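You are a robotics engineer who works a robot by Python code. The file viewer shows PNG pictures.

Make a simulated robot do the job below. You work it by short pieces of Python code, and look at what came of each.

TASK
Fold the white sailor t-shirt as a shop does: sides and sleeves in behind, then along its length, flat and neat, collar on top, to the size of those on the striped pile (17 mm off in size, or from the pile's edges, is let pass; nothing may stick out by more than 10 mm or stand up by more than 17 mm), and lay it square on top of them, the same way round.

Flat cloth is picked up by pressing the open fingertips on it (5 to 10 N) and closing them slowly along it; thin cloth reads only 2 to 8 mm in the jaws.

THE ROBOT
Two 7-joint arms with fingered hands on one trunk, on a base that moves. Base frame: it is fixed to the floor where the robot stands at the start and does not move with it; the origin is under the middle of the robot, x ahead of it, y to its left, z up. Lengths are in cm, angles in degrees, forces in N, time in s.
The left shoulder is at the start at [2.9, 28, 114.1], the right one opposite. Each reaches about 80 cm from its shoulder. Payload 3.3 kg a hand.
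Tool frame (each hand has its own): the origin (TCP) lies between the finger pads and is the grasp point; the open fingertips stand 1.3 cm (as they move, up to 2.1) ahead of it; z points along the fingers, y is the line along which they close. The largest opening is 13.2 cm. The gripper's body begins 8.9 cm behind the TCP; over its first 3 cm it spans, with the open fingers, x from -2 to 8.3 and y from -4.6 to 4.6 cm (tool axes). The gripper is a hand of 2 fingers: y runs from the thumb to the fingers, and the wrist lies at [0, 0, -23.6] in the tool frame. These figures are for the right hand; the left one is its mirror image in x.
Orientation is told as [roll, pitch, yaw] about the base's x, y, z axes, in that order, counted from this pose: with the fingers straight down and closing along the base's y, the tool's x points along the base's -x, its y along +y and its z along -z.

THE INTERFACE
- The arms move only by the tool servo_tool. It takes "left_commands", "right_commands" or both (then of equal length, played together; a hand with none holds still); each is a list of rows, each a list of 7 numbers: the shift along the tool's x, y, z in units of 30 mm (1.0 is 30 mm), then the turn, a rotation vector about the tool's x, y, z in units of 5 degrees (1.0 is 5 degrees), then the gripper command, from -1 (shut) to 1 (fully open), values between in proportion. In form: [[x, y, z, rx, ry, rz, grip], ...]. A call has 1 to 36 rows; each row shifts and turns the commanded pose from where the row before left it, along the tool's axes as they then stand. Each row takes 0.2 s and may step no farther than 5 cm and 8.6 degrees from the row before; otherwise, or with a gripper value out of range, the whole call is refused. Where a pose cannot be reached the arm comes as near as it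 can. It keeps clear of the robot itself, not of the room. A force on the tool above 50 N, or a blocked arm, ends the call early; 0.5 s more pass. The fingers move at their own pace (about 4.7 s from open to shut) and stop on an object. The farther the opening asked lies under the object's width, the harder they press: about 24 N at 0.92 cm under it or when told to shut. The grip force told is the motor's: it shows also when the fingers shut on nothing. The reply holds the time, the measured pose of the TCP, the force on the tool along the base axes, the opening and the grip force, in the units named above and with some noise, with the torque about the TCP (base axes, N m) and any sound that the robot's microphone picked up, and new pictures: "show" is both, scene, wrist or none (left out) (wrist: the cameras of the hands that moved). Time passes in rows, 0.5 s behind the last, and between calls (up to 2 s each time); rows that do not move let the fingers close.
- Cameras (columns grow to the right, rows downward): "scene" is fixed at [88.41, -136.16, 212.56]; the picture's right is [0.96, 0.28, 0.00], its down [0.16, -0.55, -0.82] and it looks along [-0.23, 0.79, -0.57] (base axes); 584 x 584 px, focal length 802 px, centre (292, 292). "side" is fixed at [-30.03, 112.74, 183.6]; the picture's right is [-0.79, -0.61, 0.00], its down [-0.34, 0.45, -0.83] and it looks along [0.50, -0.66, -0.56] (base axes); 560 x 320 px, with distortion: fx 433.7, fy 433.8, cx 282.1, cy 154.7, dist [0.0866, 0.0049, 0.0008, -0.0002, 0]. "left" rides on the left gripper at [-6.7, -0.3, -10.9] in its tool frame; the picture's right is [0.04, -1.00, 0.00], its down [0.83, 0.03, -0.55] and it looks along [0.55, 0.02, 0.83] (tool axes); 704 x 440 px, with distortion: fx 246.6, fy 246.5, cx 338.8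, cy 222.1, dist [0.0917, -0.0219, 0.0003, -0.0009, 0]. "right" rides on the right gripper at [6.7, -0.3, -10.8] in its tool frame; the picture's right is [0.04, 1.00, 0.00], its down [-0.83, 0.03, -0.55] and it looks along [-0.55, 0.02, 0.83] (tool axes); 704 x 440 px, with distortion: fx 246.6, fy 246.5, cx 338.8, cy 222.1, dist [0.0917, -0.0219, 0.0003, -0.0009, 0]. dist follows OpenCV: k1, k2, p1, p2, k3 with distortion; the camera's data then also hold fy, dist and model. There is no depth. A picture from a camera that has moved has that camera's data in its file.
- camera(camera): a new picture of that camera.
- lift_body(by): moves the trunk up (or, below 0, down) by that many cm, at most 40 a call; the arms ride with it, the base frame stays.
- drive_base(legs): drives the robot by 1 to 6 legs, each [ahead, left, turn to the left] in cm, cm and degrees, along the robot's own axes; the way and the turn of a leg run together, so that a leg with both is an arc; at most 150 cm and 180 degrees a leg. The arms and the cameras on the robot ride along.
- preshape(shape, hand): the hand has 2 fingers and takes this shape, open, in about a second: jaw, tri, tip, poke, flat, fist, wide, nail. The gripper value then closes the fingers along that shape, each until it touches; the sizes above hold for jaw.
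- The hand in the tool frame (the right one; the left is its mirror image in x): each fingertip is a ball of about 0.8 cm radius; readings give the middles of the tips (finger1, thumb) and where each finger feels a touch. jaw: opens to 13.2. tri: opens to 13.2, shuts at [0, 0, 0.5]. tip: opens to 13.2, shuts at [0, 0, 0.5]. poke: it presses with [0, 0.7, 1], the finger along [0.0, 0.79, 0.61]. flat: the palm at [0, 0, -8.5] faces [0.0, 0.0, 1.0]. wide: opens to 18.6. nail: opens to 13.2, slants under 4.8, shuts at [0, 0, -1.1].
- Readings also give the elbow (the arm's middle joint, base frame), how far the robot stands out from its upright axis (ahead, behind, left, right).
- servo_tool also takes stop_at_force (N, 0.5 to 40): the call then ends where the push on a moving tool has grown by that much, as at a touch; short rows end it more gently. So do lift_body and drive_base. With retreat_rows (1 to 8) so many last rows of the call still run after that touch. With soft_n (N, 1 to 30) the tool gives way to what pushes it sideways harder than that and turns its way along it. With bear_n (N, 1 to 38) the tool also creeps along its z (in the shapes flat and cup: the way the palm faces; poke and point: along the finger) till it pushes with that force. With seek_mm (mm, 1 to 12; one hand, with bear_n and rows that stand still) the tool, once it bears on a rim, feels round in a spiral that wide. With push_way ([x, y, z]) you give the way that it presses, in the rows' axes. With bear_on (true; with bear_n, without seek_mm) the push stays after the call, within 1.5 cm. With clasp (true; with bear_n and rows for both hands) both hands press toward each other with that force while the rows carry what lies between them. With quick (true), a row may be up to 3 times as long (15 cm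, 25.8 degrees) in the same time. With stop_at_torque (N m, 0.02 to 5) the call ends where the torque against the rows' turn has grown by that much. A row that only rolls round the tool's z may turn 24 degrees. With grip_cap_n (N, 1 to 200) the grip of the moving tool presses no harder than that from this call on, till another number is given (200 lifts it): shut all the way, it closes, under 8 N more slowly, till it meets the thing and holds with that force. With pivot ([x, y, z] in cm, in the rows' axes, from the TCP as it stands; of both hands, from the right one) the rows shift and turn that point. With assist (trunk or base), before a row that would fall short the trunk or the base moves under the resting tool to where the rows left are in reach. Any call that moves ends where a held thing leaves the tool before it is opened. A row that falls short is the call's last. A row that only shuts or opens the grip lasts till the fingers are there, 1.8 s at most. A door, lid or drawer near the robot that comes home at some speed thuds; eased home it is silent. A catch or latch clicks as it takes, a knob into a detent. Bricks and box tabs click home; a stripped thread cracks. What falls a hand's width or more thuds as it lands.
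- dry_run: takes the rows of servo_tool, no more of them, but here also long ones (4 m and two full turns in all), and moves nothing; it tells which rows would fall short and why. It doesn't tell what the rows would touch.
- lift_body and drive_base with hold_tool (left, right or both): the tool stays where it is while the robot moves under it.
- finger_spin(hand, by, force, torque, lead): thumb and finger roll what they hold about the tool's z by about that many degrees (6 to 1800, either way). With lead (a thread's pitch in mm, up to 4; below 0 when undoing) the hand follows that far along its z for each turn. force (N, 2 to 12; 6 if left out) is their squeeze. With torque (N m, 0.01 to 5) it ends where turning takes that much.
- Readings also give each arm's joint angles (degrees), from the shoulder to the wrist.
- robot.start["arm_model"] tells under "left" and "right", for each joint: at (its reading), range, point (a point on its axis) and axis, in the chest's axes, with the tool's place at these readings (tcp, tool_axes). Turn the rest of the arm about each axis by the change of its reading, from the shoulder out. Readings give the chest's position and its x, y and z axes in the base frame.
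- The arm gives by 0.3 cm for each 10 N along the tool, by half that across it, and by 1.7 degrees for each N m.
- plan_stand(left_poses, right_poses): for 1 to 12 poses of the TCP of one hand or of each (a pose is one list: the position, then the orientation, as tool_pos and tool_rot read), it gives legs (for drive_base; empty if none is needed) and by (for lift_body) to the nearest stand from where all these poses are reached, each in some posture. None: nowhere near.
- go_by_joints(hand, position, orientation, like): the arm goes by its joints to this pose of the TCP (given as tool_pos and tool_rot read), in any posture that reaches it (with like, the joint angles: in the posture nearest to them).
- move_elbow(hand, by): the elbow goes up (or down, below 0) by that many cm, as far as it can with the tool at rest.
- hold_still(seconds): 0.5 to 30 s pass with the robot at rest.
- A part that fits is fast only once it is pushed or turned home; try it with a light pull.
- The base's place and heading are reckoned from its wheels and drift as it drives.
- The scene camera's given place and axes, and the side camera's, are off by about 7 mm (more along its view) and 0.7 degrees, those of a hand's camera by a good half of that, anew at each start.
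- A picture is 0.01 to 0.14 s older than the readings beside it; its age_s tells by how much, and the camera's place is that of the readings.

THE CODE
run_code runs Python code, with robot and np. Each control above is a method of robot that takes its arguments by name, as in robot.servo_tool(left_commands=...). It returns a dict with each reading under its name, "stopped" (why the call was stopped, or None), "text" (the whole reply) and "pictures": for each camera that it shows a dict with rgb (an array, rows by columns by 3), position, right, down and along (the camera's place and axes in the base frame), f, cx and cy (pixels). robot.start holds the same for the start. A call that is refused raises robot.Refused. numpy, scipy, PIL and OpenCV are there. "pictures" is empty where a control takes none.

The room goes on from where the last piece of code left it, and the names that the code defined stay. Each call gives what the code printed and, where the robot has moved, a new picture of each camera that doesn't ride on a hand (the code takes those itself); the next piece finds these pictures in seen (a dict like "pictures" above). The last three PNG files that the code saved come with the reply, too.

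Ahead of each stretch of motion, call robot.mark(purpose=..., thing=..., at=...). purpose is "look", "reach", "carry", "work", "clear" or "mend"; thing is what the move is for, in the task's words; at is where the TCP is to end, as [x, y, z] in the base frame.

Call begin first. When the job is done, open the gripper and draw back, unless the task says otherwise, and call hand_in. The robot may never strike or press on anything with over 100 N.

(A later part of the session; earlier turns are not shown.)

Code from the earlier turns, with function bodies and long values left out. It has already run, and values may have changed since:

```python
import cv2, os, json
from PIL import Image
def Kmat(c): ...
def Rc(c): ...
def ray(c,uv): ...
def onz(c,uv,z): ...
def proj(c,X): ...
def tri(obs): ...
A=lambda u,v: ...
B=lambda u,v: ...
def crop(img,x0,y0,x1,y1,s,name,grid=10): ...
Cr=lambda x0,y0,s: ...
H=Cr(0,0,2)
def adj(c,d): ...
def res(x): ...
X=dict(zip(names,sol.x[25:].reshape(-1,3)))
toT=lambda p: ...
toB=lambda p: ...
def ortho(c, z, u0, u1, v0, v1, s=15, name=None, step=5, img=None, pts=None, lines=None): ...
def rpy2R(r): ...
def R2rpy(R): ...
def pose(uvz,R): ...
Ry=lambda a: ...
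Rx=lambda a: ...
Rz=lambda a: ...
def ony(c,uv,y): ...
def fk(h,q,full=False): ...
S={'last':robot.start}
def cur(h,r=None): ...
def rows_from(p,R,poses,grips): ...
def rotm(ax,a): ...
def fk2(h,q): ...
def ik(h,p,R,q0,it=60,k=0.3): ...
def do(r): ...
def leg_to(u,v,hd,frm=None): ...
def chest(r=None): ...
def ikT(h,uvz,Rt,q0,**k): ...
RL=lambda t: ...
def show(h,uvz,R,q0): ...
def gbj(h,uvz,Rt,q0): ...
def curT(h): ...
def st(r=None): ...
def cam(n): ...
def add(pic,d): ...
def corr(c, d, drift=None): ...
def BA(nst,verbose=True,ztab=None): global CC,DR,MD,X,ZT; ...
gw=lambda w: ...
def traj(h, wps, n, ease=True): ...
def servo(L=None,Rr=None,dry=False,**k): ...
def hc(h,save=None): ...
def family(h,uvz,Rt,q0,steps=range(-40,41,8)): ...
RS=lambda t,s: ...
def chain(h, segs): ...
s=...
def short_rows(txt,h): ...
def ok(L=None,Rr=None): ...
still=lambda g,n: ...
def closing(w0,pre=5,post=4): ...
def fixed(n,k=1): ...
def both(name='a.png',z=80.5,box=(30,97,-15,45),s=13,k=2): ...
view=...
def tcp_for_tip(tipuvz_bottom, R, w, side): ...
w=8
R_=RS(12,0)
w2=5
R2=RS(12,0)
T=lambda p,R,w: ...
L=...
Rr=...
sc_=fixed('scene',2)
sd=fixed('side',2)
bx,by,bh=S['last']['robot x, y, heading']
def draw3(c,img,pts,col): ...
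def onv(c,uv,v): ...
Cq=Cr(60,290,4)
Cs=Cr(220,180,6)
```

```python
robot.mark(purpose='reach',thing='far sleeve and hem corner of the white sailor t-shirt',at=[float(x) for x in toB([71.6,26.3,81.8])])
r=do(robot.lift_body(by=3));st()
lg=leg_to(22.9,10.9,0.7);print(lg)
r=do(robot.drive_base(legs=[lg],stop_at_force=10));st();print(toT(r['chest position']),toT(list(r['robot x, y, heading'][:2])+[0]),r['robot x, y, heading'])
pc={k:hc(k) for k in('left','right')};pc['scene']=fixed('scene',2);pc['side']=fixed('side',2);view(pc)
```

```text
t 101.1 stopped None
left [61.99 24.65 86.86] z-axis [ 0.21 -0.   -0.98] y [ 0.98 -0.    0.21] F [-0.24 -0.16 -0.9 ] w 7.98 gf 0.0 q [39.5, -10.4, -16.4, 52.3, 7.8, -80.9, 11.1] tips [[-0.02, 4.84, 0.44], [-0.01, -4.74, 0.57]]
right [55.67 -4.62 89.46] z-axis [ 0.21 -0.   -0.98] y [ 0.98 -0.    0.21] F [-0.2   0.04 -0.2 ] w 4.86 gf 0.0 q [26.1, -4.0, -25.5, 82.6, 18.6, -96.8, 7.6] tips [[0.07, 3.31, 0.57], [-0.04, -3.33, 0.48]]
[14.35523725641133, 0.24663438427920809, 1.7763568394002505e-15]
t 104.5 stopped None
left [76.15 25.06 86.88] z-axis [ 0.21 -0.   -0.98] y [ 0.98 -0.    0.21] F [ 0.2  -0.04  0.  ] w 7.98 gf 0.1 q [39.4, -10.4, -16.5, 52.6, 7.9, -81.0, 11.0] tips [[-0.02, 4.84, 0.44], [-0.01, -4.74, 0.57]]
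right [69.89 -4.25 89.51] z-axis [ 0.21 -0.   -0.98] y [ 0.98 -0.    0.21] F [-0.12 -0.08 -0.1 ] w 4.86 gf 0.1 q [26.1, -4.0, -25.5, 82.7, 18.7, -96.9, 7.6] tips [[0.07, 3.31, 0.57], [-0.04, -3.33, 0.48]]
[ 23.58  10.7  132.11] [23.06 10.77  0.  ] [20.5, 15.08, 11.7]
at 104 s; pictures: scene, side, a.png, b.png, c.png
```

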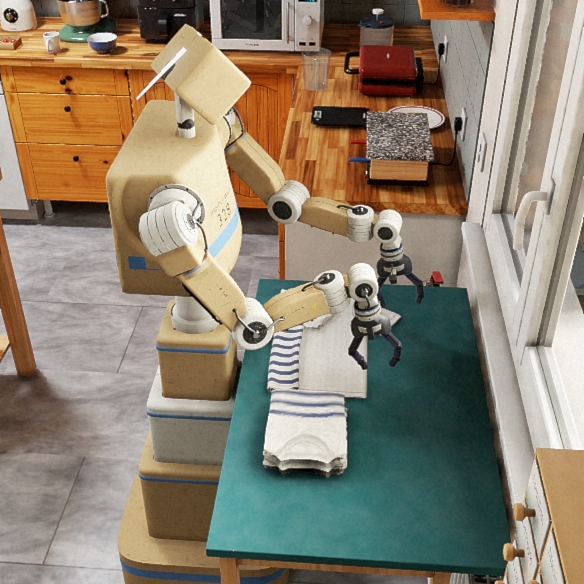

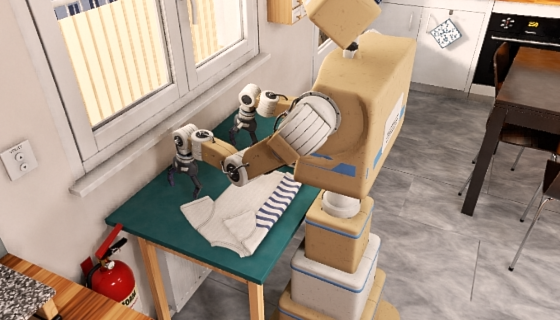

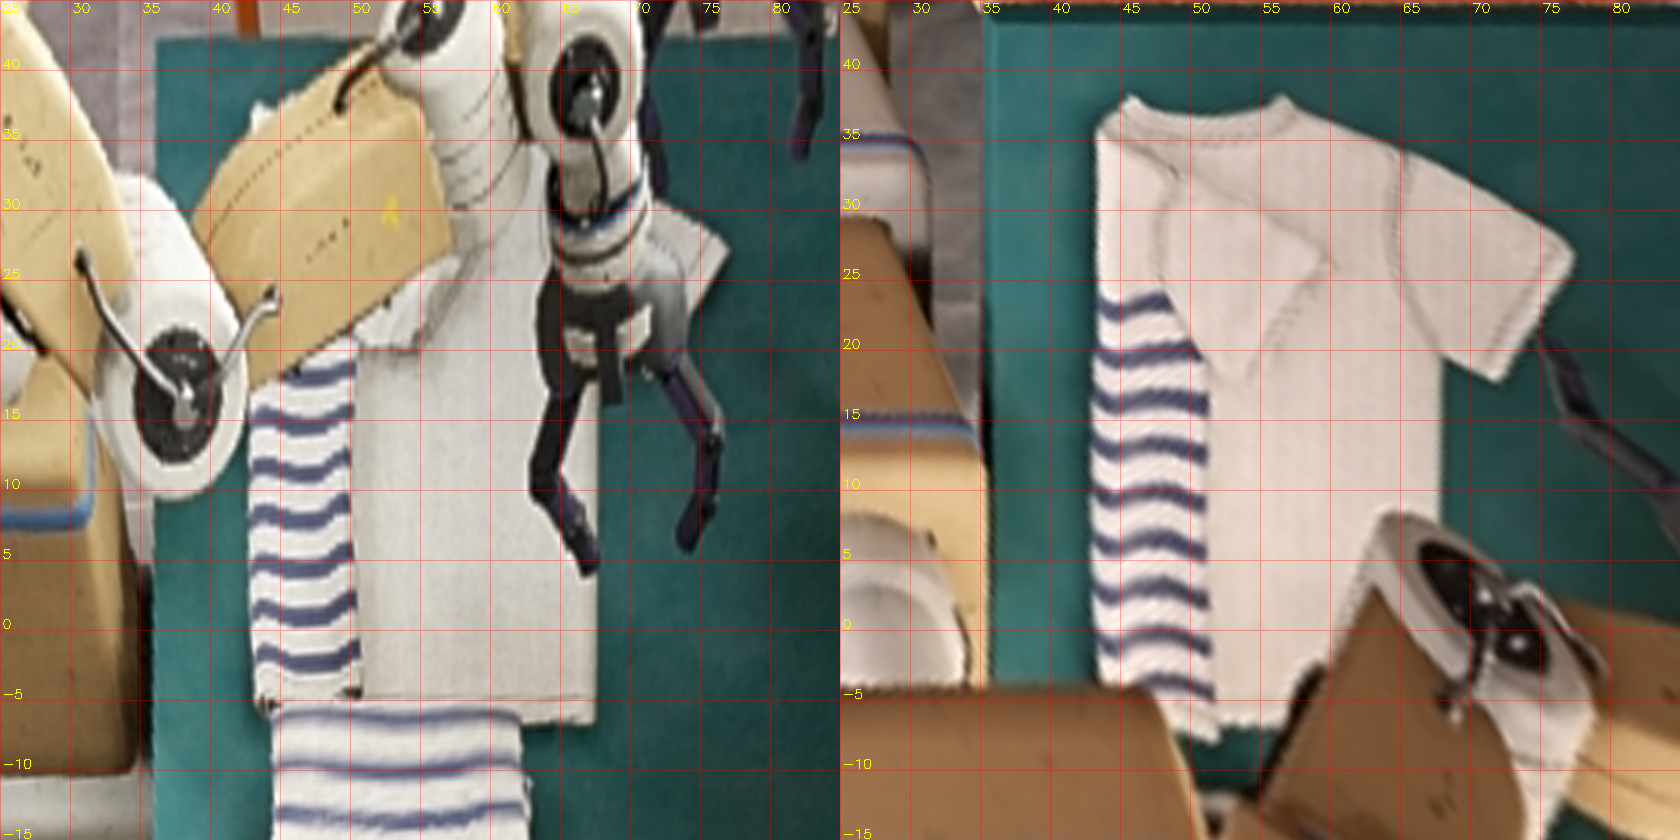

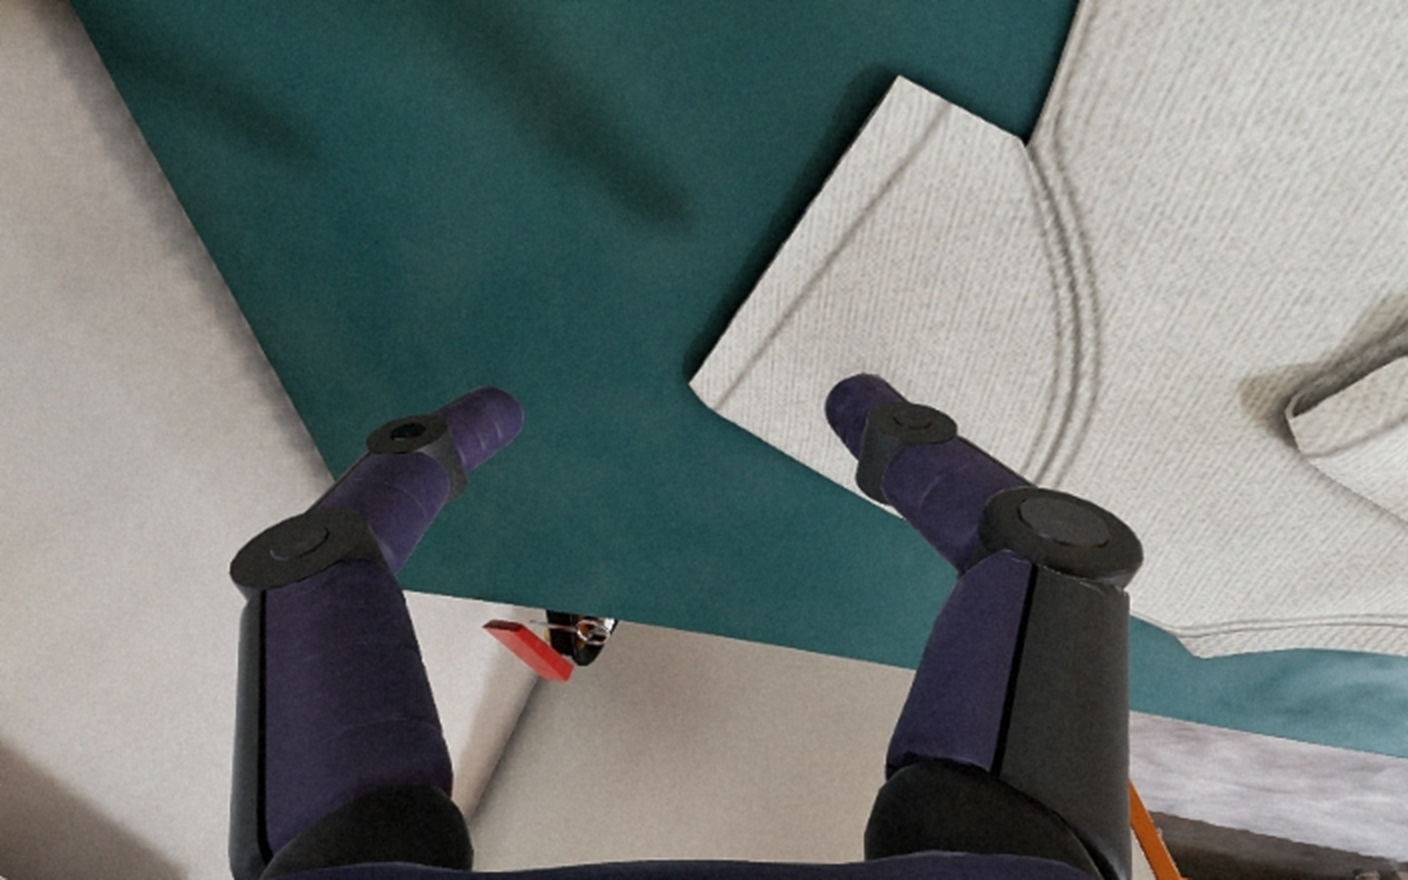

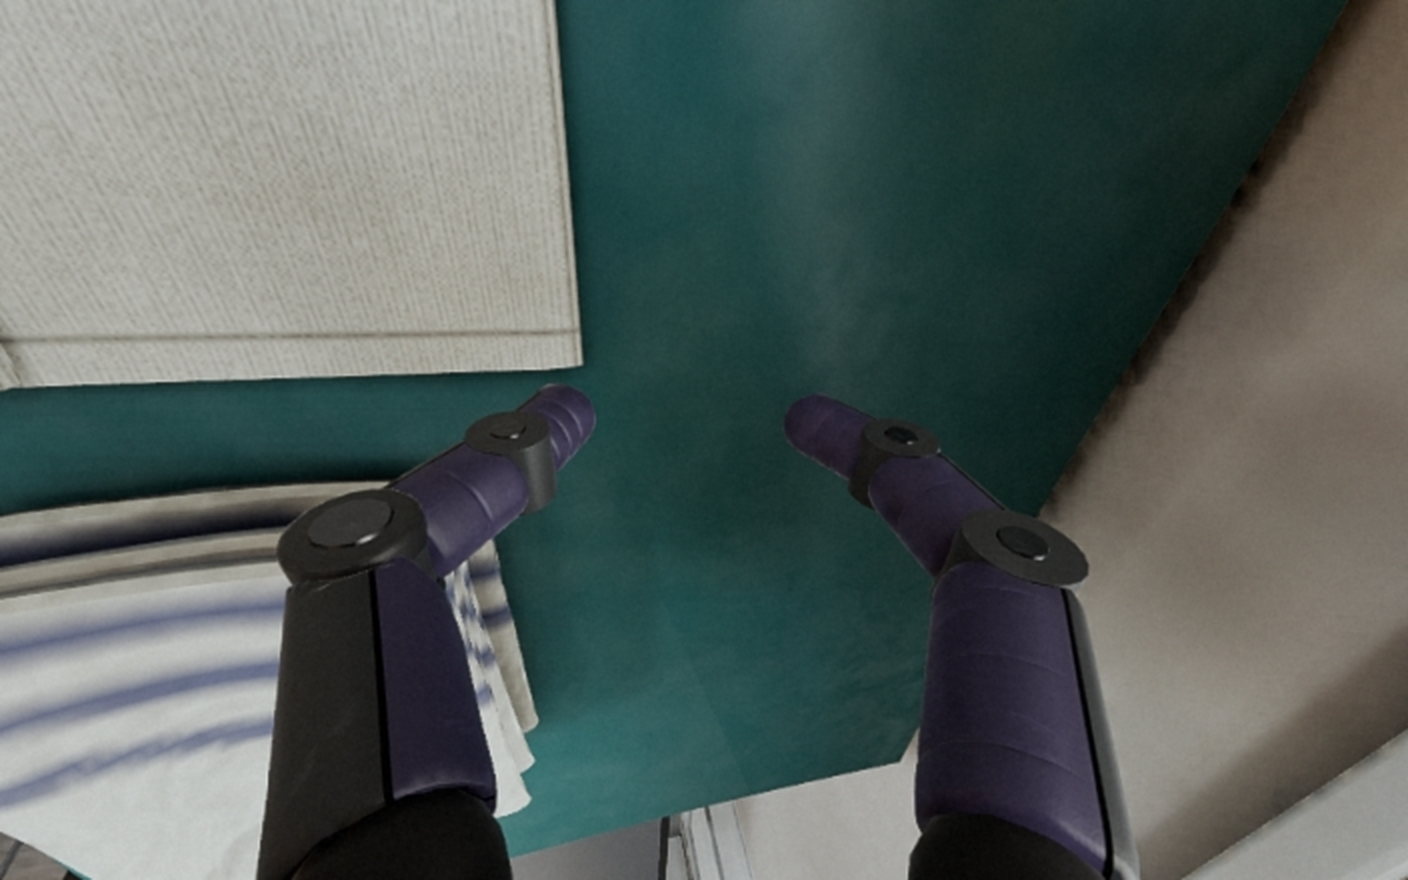

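```python
oz=lambda c,uv,z:toT(onz(c,uv,z))[0]
for n,uv in dict(tip=(690,383),lowc=(899,75),pit=(1026,146),neckfar=(1200,658),nearsleevetip=(1288,413)).items(): print(n,oz(pc['left'],H(*uv),80.55))
print('table',oz(pc['left'],H(410,591),80.1),oz(pc['left'],H(1400,756),80.1))
print('hem far',oz(pc['right'],H(582,365),80.55),oz(pc['right'],H(555,5),80.55),'flap edge',oz(pc['right'],H(15,388),81.3),'table far right',oz(pc['right'],H(901,762),80.1),toT(X['t_farright']) if 't_farright' in X else '')
Lw=[([71.6,26.3,83],RS(0,0)),([71.6,26.3,81.2],RS(0,0)),([69,26.3,86.4],RS(4,0)),([62,26.3,90],RS(12,0)),([56,26.3,87.5],RS(16,0)),([54,26.3,84],RS(22,0)),([52,26.3,85],RS(-5,0)),([44,26.3,83.2],RS(-5,0))]
Rw=[([64.7,-4.2,83],RS(0,0)),([64.7,-4.2,81.2],RS(0,0)),([63,-4.2,84.5],RS(3,0)),([61.5,-4.2,85.5],RS(10,0)),([60,-4.2,84.5],RS(16,0)),([59.5,-4.2,83],RS(22,0)),([57,-4.2,83],RS(-5,0)),([52,-4.2,83],RS(-5,0))]
r=servo(chain('left',Lw),chain('right',Rw),dry=True)
```

```text
tip [76.93 27.2  80.55]
lowc [71.34 18.17 80.55]
pit [67.92 19.85 80.55]
neckfar [56.11 38.3  80.55]
nearsleevetip [58.86 27.09 80.55]
table [95.14 43.21 80.1 ] [46.91 42.98 80.1 ]
hem far [67.46 -6.44 80.55] [67.56  4.42 80.55] flap edge [50.6  -6.11 81.3 ] table far right [ 96.98 -52.73  80.1 ] 
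every row is in reach
left fingertips at the last pose, as now bent (base frame): [[42.6, 35.3, 82.3], [33.3, 33.4, 83.1]]
right fingertips at the last pose, as now bent (base frame): [[54.9, 6.7, 82.2], [48.5, 5.4, 82.8]]
at 104 s; pictures: scene, side
```

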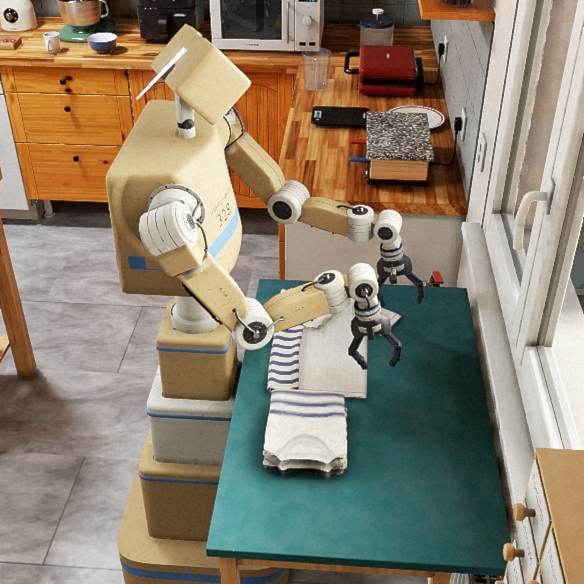

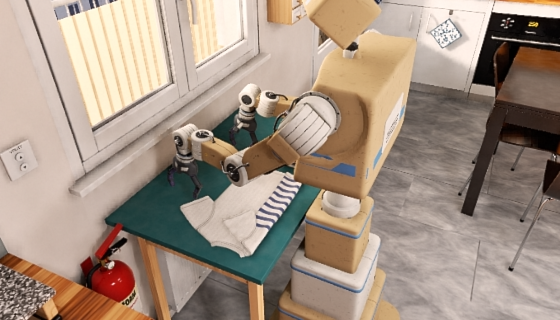

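```python
L=traj('left',[(.7,[71.7,26.1,83.2],RS(1,0),gw(3.9)),(1,[71.5,26.2,81.85],RS(0,0),gw(3.9))],14)
Rr=traj('right',[(.7,[64.9,-4.1,83.5],RS(1,0),gw(3.0)),(1,[64.7,-4.1,81.85],RS(0,0),gw(3.0))],14)
if ok(L,Rr):
    r=servo(L,Rr)
    T0={h:toT(r[h+'_ft_torque']) for h in('left','right')};F0={h:r[h+'_force'][2] for h in('left','right')}
    r=servo(still(gw(3.9),7),still(gw(3),7),bear_n=8,show='wrist')
    for h in T0: print(h,'dT',toT(r[h+'_ft_torque'])-T0[h],'dF',r[h+'_force'][2]-F0[h])
    view({k:corr(v,MD[k]) for k,v in r['pictures'].items()})
```

```text
t 107.8 stopped None
left [71.57 26.14 81.78] z-axis [-0. -0. -1.] y [ 1.  0. -0.] F [0.35 0.24 0.9 ] w 3.84 gf 0.0 q [42.6, -11.5, -11.0, 36.7, 5.4, -80.1, 10.1] tips [[-0.03, 2.72, 0.5], [0.01, -2.83, 0.53]]
right [64.69 -4.12 81.82] z-axis [ 0.  0. -1.] y [1. 0. 0.] F [-0.1   0.02 -0.1 ] w 2.91 gf 0.0 q [23.0, -7.7, -20.6, 70.0, 16.9, -93.6, 5.3] tips [[-0.08, 2.31, 0.54], [0.0, -2.39, 0.48]]
t 109.7 stopped None
left [71.57 26.16 81.53] z-axis [-0. -0. -1.] y [ 1.  0. -0.] F [-1.31  0.57  8.4 ] w 3.84 gf 0.1 q [43.5, -11.7, -10.6, 34.2, 5.2, -78.6, 10.3] tips [[-0.03, 2.72, 0.5], [0.01, -2.83, 0.53]]
right [64.71 -4.09 81.53] z-axis [ 0.  0. -1.] y [1. 0. 0.] F [ 0.04 -1.33  8.5 ] w 3.06 gf 0.1 q [23.3, -8.0, -20.1, 68.6, 16.7, -92.6, 5.2] tips [[-0.08, 2.31, 0.54], [0.03, -2.42, 0.41]]
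left_mean force [-0.3, 0.11, 5.58]
right_mean force [-0.33, -1.15, 6.54]
left dT [-0.05  0.08  0.01] dF 7.5
right dT [-0.02  0.1   0.02] dF 8.6
at 110 s; pictures: scene, side, b.png, c.png
```

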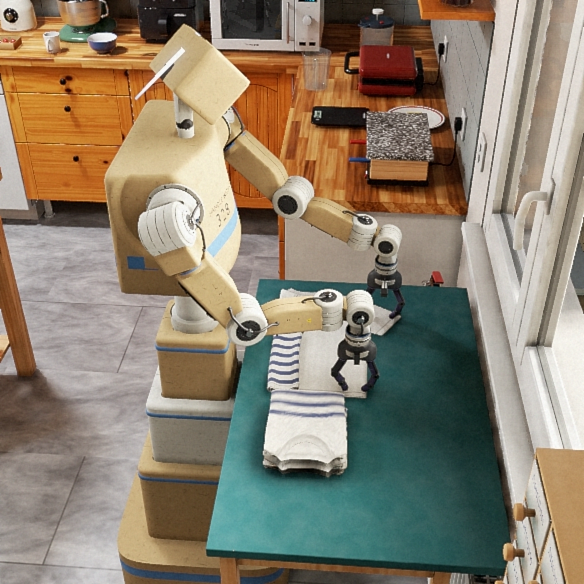

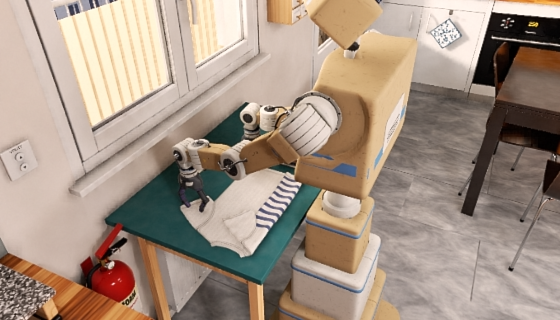

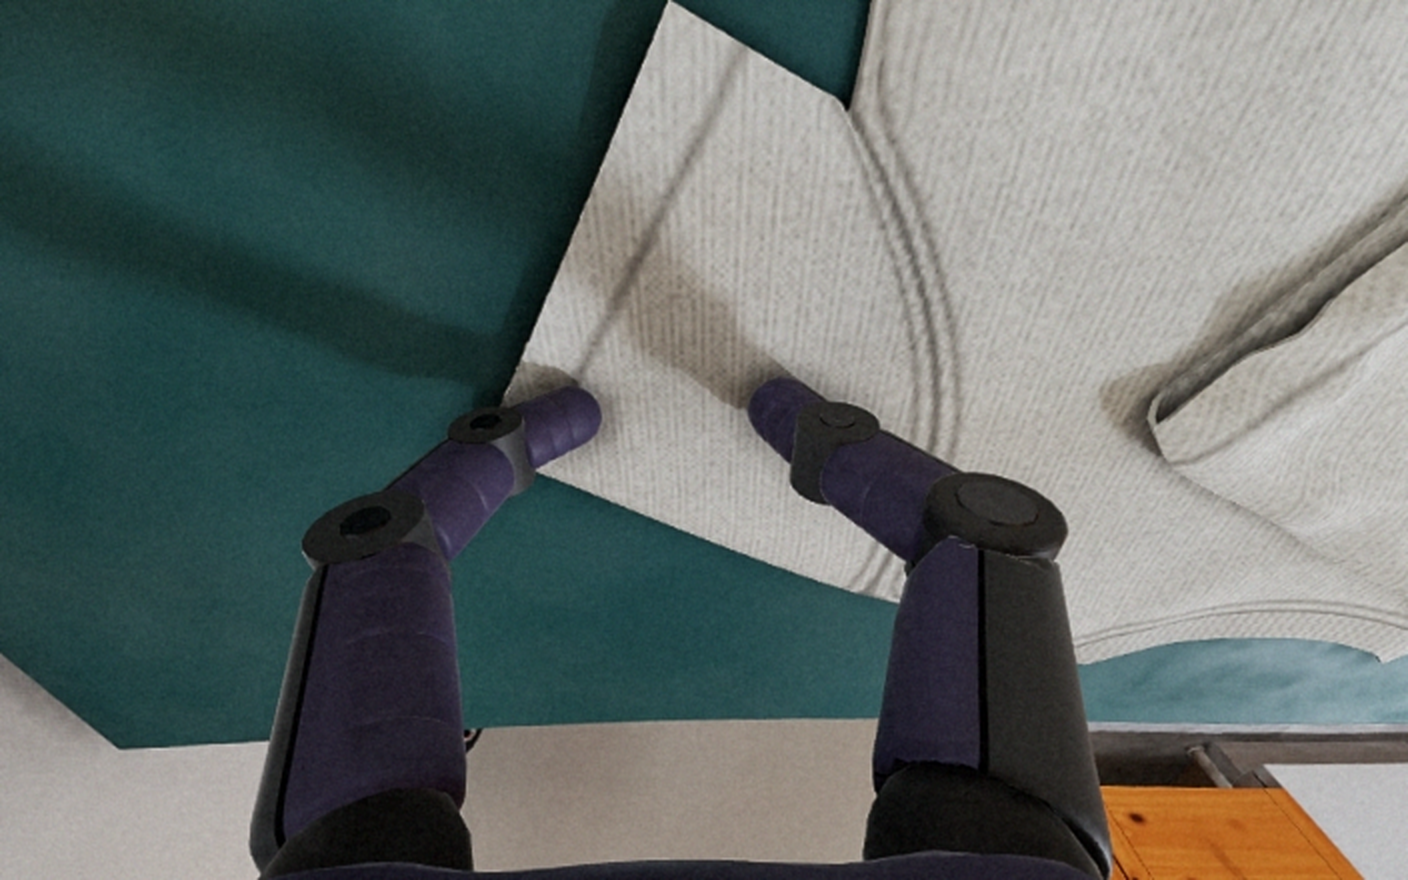

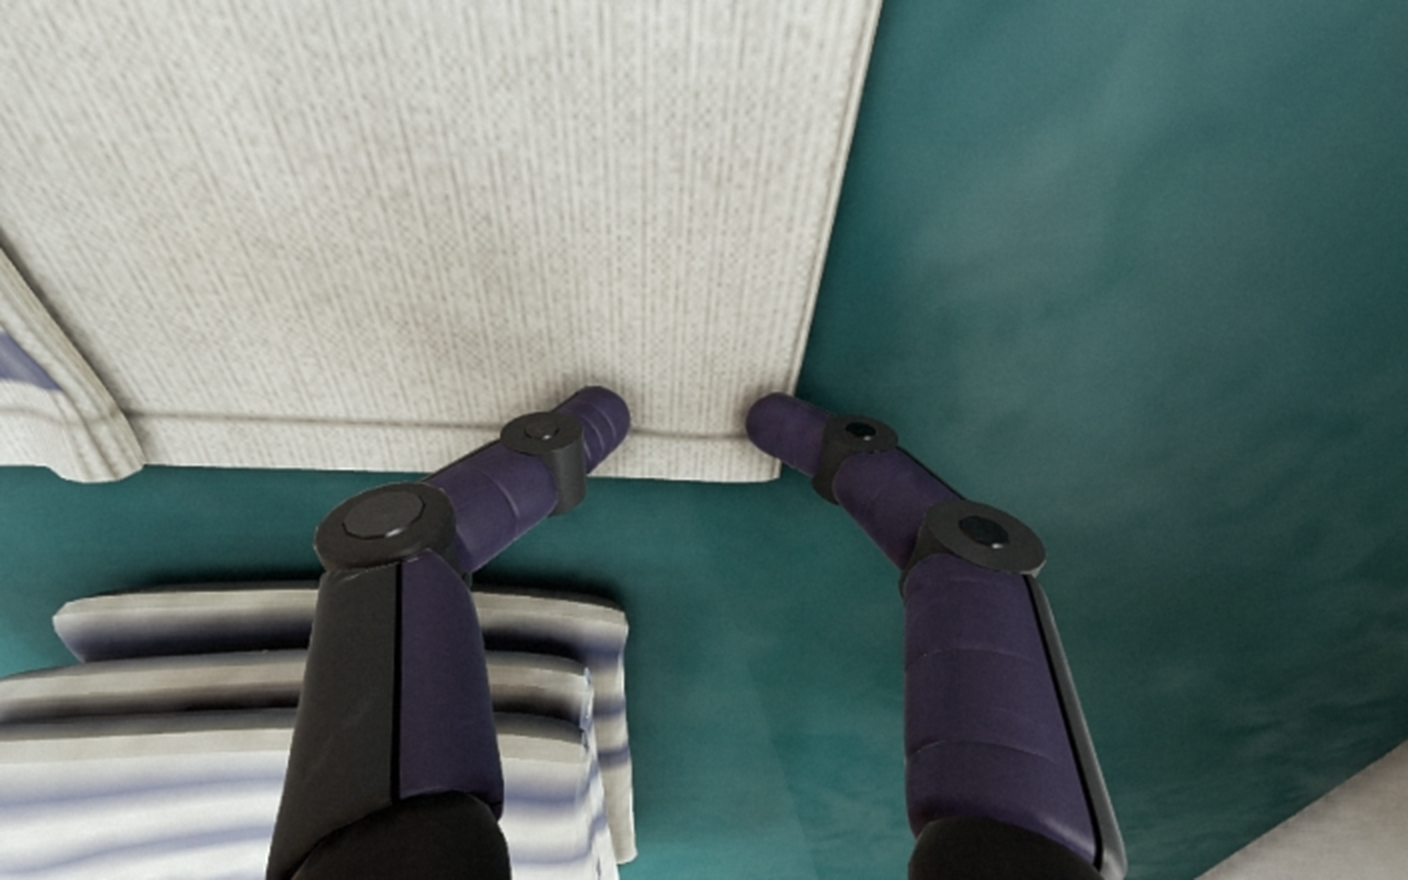

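```python
robot.mark(purpose='work',thing='far side and sleeve of the white sailor t-shirt, folded in',at=[float(x) for x in toB([54,26.2,84])])
L=closing(3.9,pre=2,post=3);Rr=closing(3.0,pre=2,post=3)
Rr=still(gw(3),len(L)-len(Rr))+Rr
L[0][3]=0.14;Rr[0][3]=0.16
r=servo(L,Rr,bear_n=9,show='both')
pc={k:corr(v,MD[k]) for k,v in r['pictures'].items()};pc['side']=fixed('side');view(pc)
```

```text
t 115.5 stopped None
left [71.64 26.17 81.49] z-axis [-0.01 -0.   -1.  ] y [ 1.    0.   -0.01] F [ 0.73 -0.45  9.1 ] w 0.12 gf 24.2 q [45.1, -11.9, -9.9, 31.1, 4.8, -77.6, 10.4] tips [[0.03, 0.78, 0.47], [-0.01, -0.91, 0.48]]
right [64.7  -4.06 81.3 ] z-axis [-0.01  0.   -1.  ] y [ 1.    0.01 -0.01] F [-1.33  0.47  9.  ] w 1.05 gf 23.9 q [24.1, -8.5, -19.3, 66.7, 16.2, -92.5, 4.9] tips [[-0.02, 0.62, 0.38], [-0.01, -0.98, 0.19]]
left_mean force [-0.59, 0.2, 8.94]
right_mean force [-1.28, -0.36, 8.58]
at 116 s; pictures: scene, side, a.png, b.png, c.png
```

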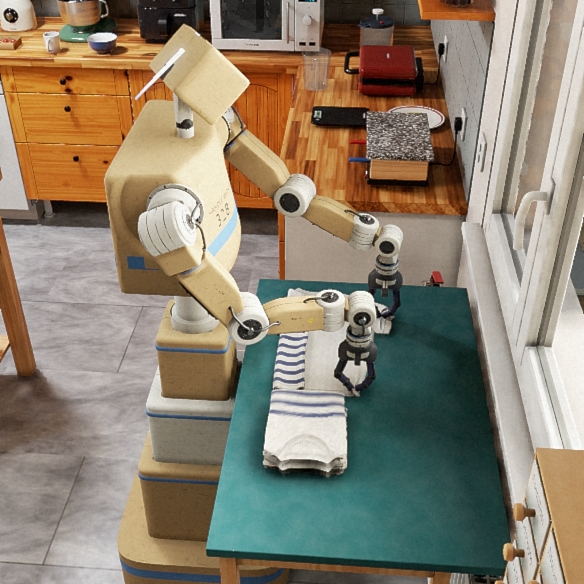

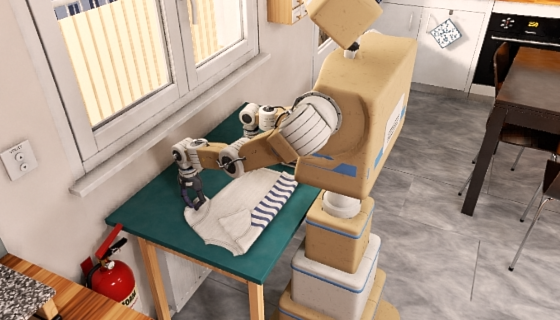

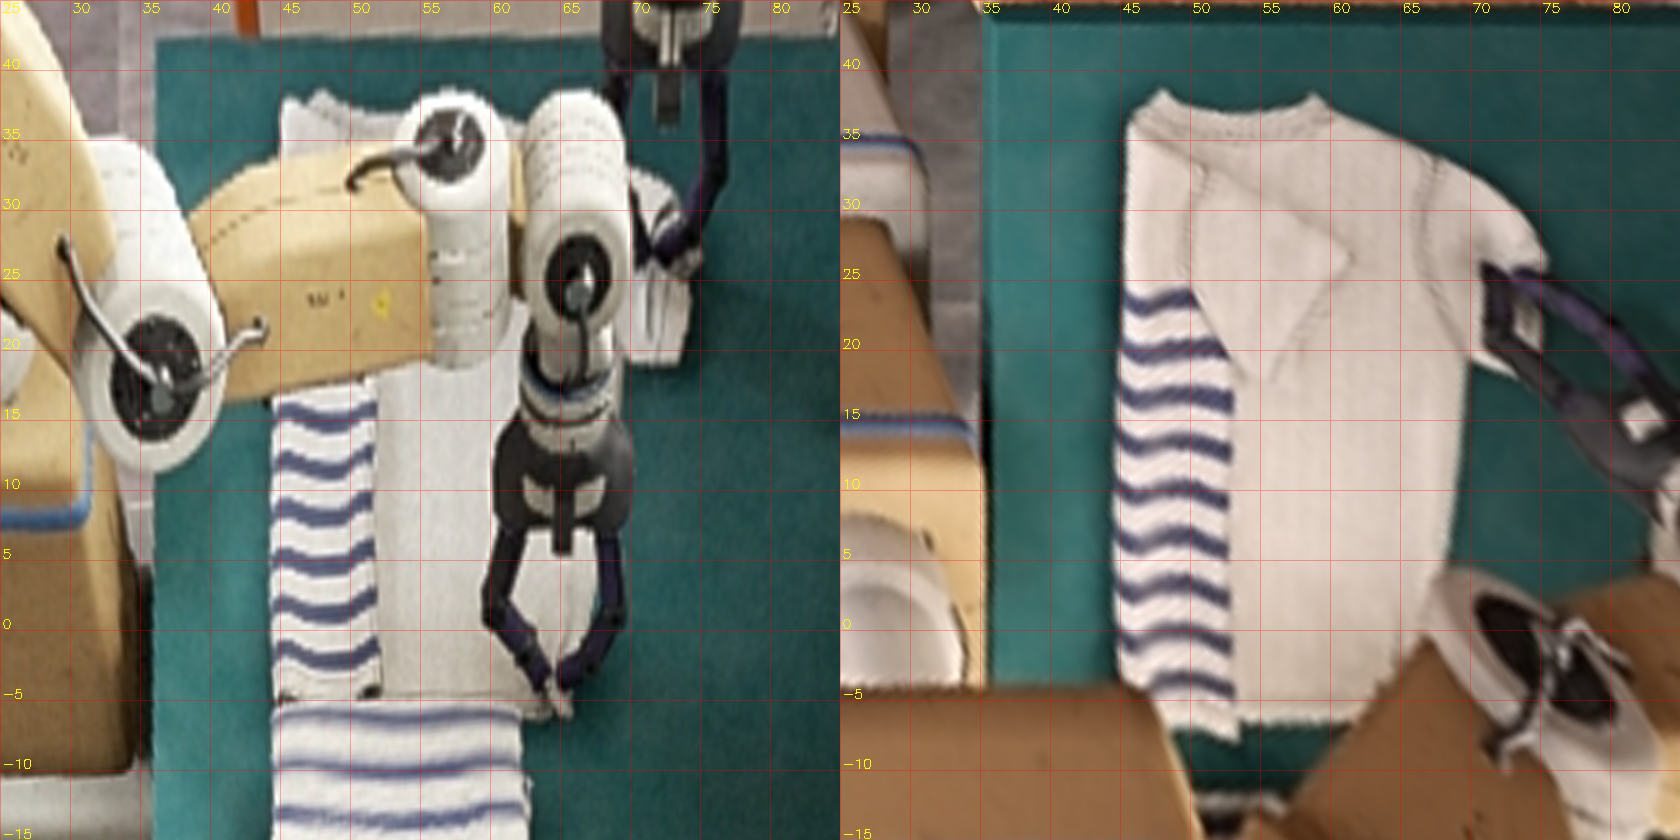

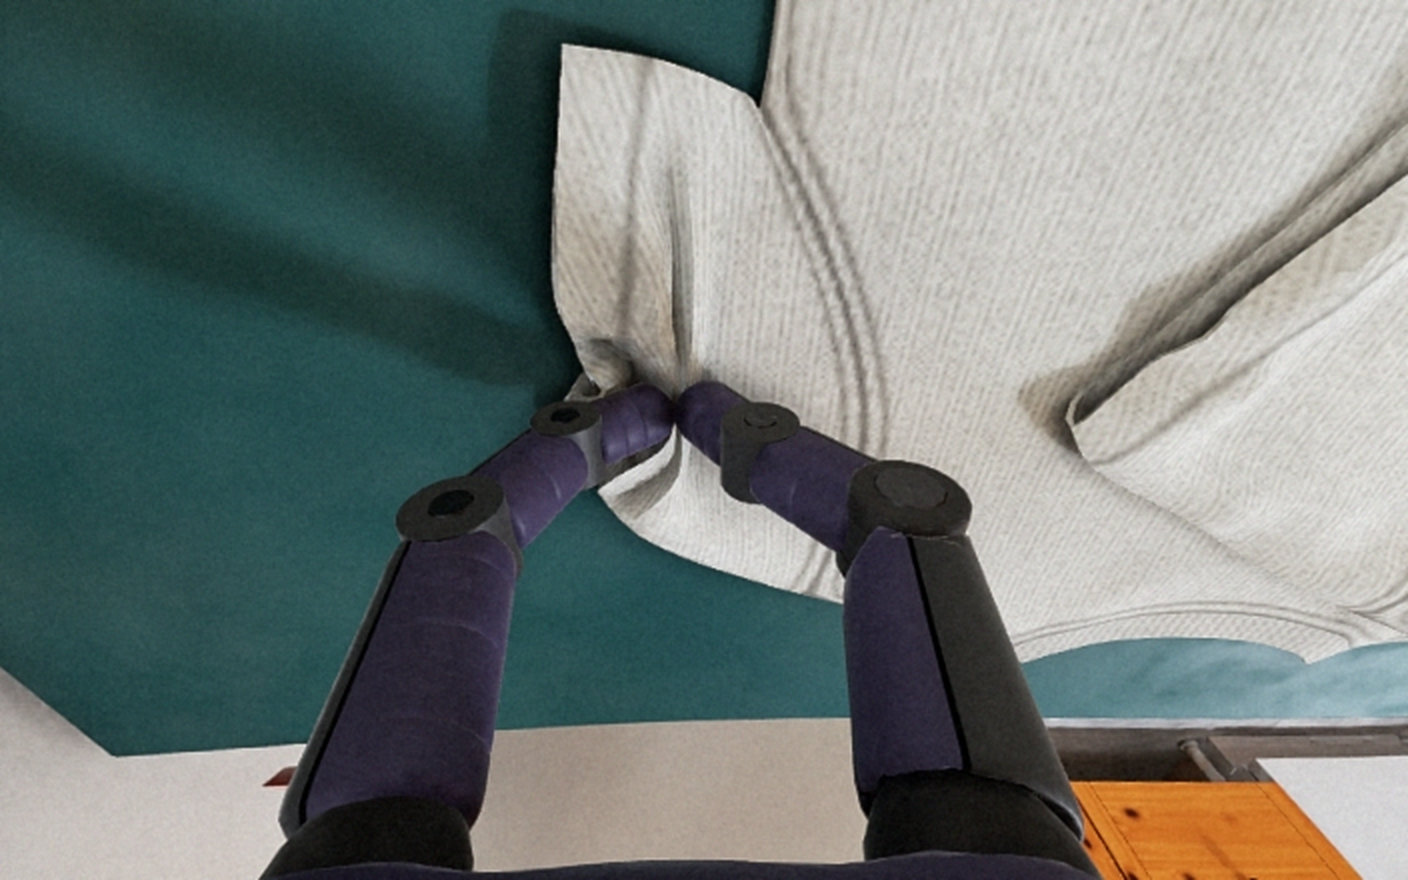

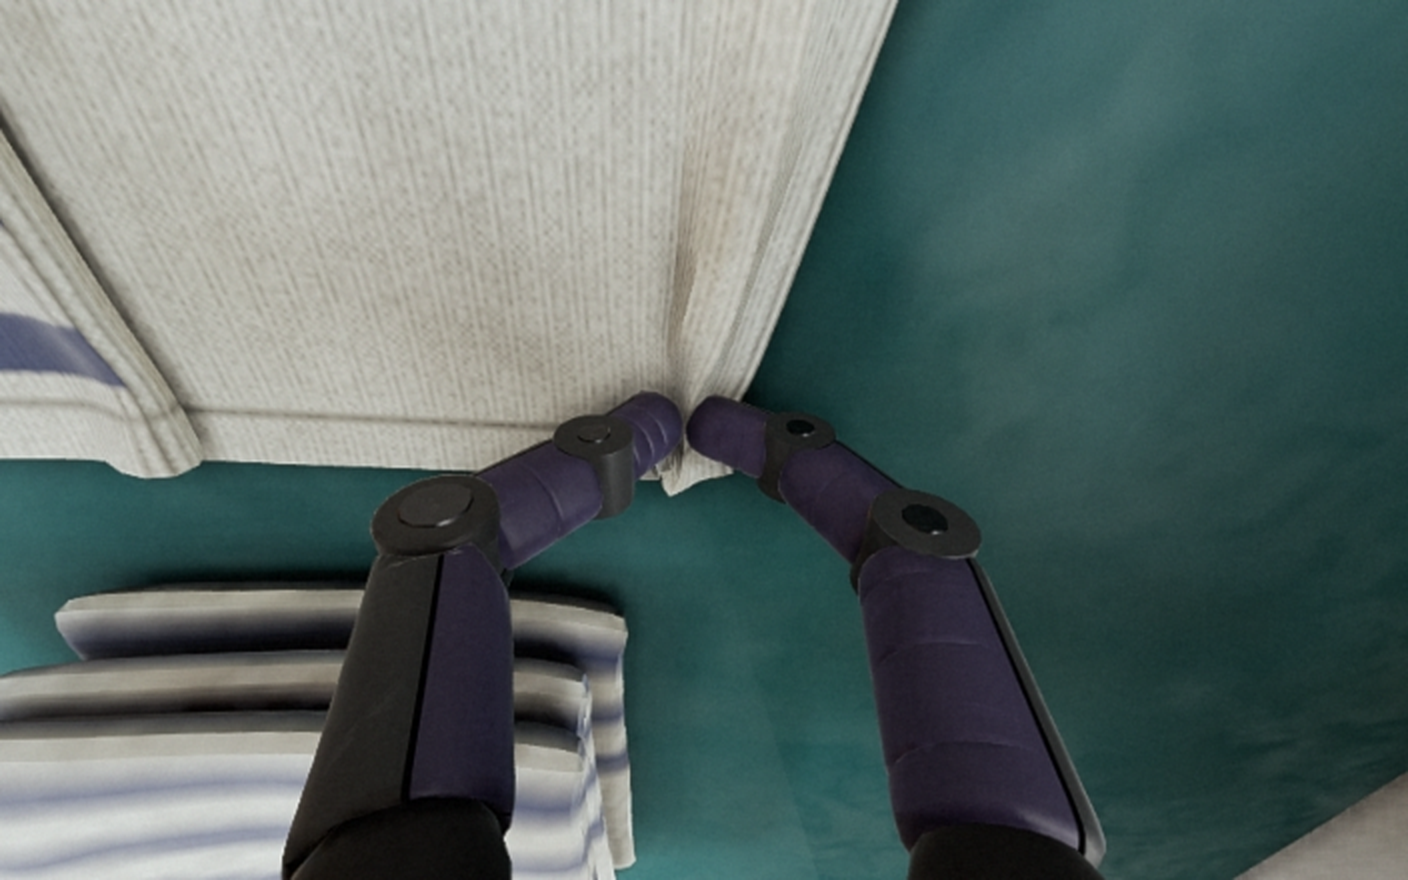

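```python
pl,Rl=curT('left');pr,Rr_=curT('right')
L=traj('left',[(1,pl+[-.3,0,1.7],RS(0,0),-1)],5)
Rr=traj('right',[(1,pr+[-.2,0,1.2],RS(0,0),-1)],5)
if ok(L,Rr):
    r=servo(L,Rr,show='wrist')
    pc={k:corr(v,MD[k]) for k,v in r['pictures'].items()};view(pc)
```

```text
t 117.0 stopped None
left [71.2  26.2  82.83] z-axis [-0.01 -0.   -1.  ] y [ 1.    0.   -0.01] F [0.39 0.43 0.6 ] w 0.12 gf 24.0 q [40.4, -11.1, -11.9, 43.0, 6.1, -84.4, 9.8] tips [[0.03, 0.78, 0.47], [-0.01, -0.91, 0.48]]
right [64.46 -4.08 82.2 ] z-axis [-0.01  0.   -1.  ] y [ 1.   -0.   -0.01] F [ 0.12  0.08 -0.1 ] w 1.02 gf 24.2 q [22.9, -7.6, -20.8, 70.9, 17.1, -94.9, 5.6] tips [[-0.02, 0.62, 0.38], [-0.01, -0.98, 0.19]]
at 118 s; pictures: scene, side, b.png, c.png
```

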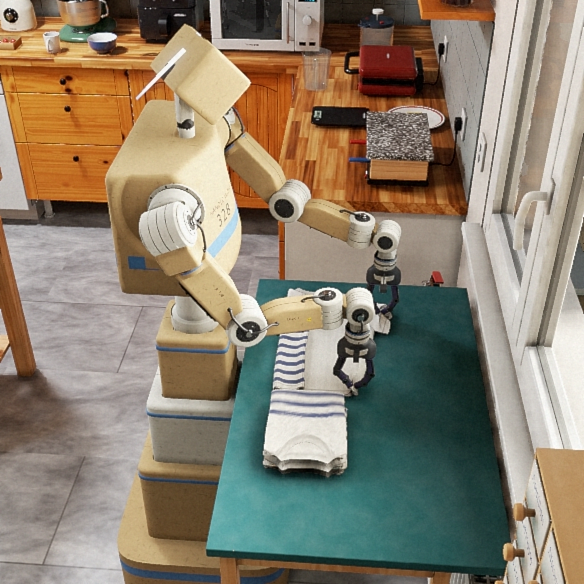

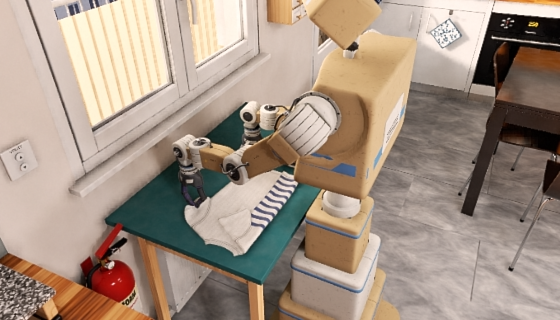

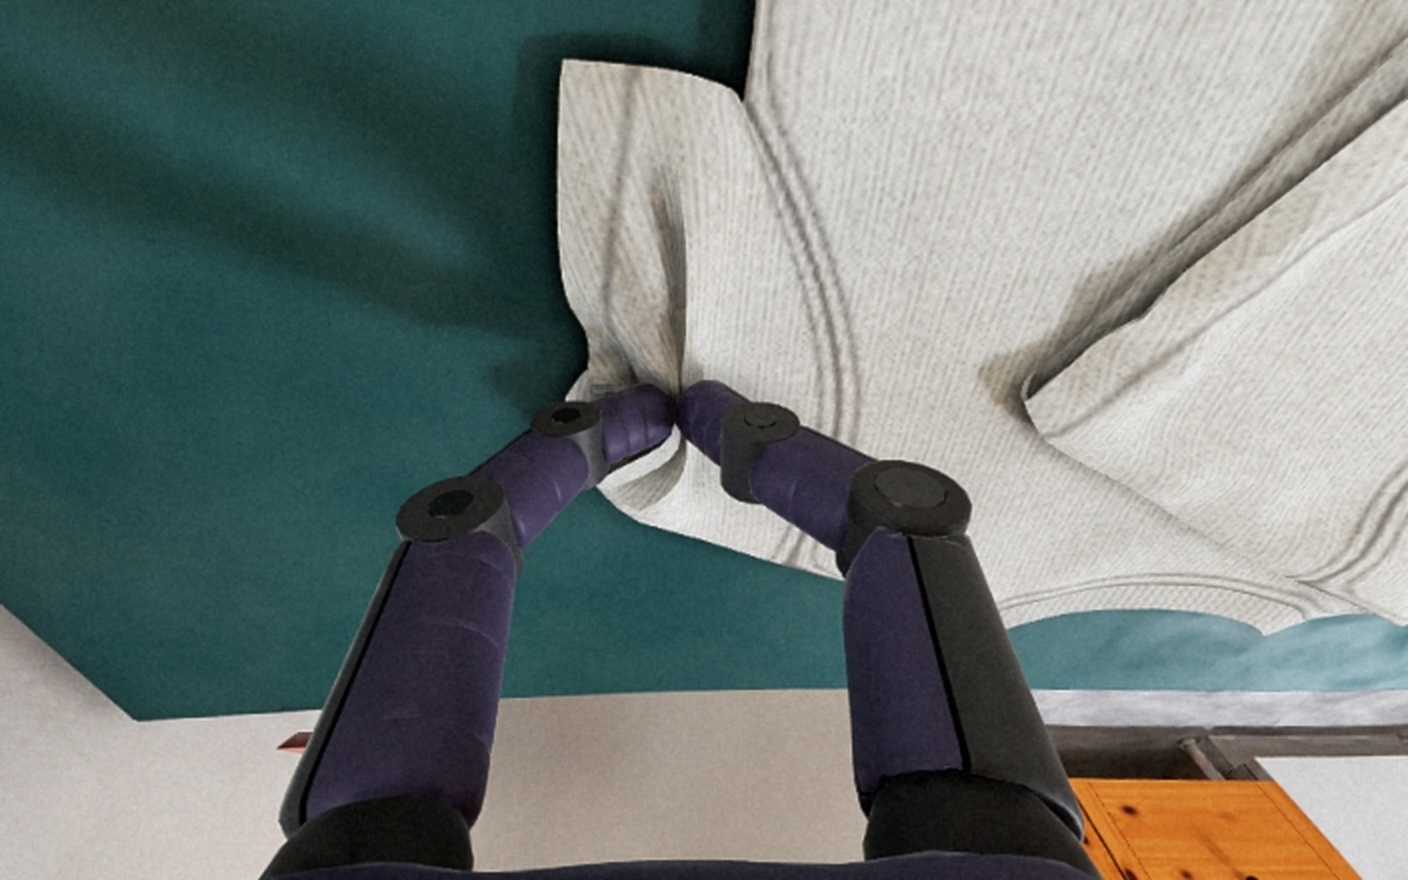

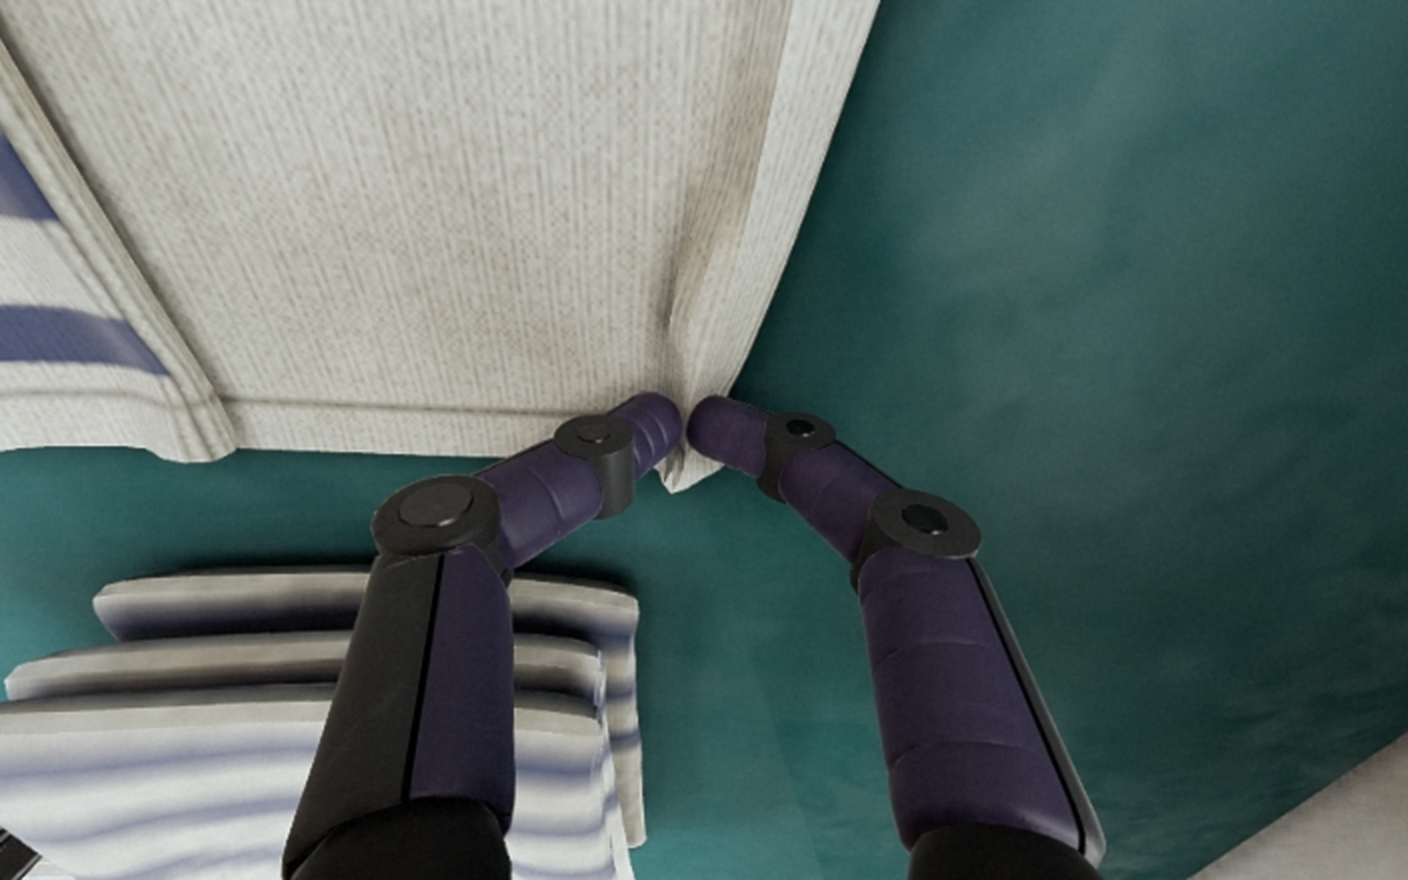

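```python
robot.mark(purpose='work',thing='far side and sleeve of the white sailor t-shirt, folded in',at=[float(x) for x in toB([55.2,26.3,84.1])])
L=traj('left',[(.2,[69.2,26.25,86.3],RS(0,0),-1),(.36,[66.2,26.3,88.3],RS(3,0),-1),(.52,[62.8,26.3,89.0],RS(8,0),-1),(.68,[59.6,26.3,88.2],RS(10,0),-1),(.85,[56.8,26.3,86.1],RS(10,0),-1),(1,[55.3,26.3,84.1],RS(8,0),-1)],26)
Rr=traj('right',[(.2,[63.8,-4.0,83.6],RS(0,0),-1),(.36,[62.7,-4.0,84.7],RS(3,0),-1),(.52,[61.5,-4.0,85.3],RS(6,0),-1),(.68,[60.6,-4.0,85.0],RS(8,0),-1),(.85,[60.1,-4.0,84.2],RS(9,0),-1),(1,[59.9,-4.0,83.4],RS(8,0),-1)],26)
if ok(L,Rr):
    r=servo(L,Rr,show='both')
    pc={k:corr(v,MD[k]) for k,v in r['pictures'].items()};view(pc)
    i1=ortho(pc['left'],80.9,42,68,14,42,28,step=2);i2=ortho(pc['right'],80.9,42,68,-16,12,28,step=2)
    Image.fromarray(np.hstack([i1,i2])).save('a.png')
```

```text
t 125.0 stopped None
left [55.31 26.33 84.12] z-axis [ 0.14 -0.   -0.99] y [ 0.99 -0.    0.14] F [-0.2   0.55  0.4 ] w 0.12 gf 24.2 q [3.5, 5.1, -33.0, 105.3, 10.7, -98.5, 22.2] tips [[0.03, 0.78, 0.47], [-0.05, -0.78, 0.43]]
right [59.92 -3.99 83.4 ] z-axis [ 0.14 -0.01 -0.99] y [ 0.99 -0.    0.14] F [-0.29  0.06  0.1 ] w 1.02 gf 23.8 q [10.9, 1.1, -32.8, 93.6, 20.6, -95.6, 12.8] tips [[-0.02, 0.62, 0.38], [-0.01, -0.98, 0.19]]
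at 125 s; pictures: scene, side, b.png, c.png, a.png
```

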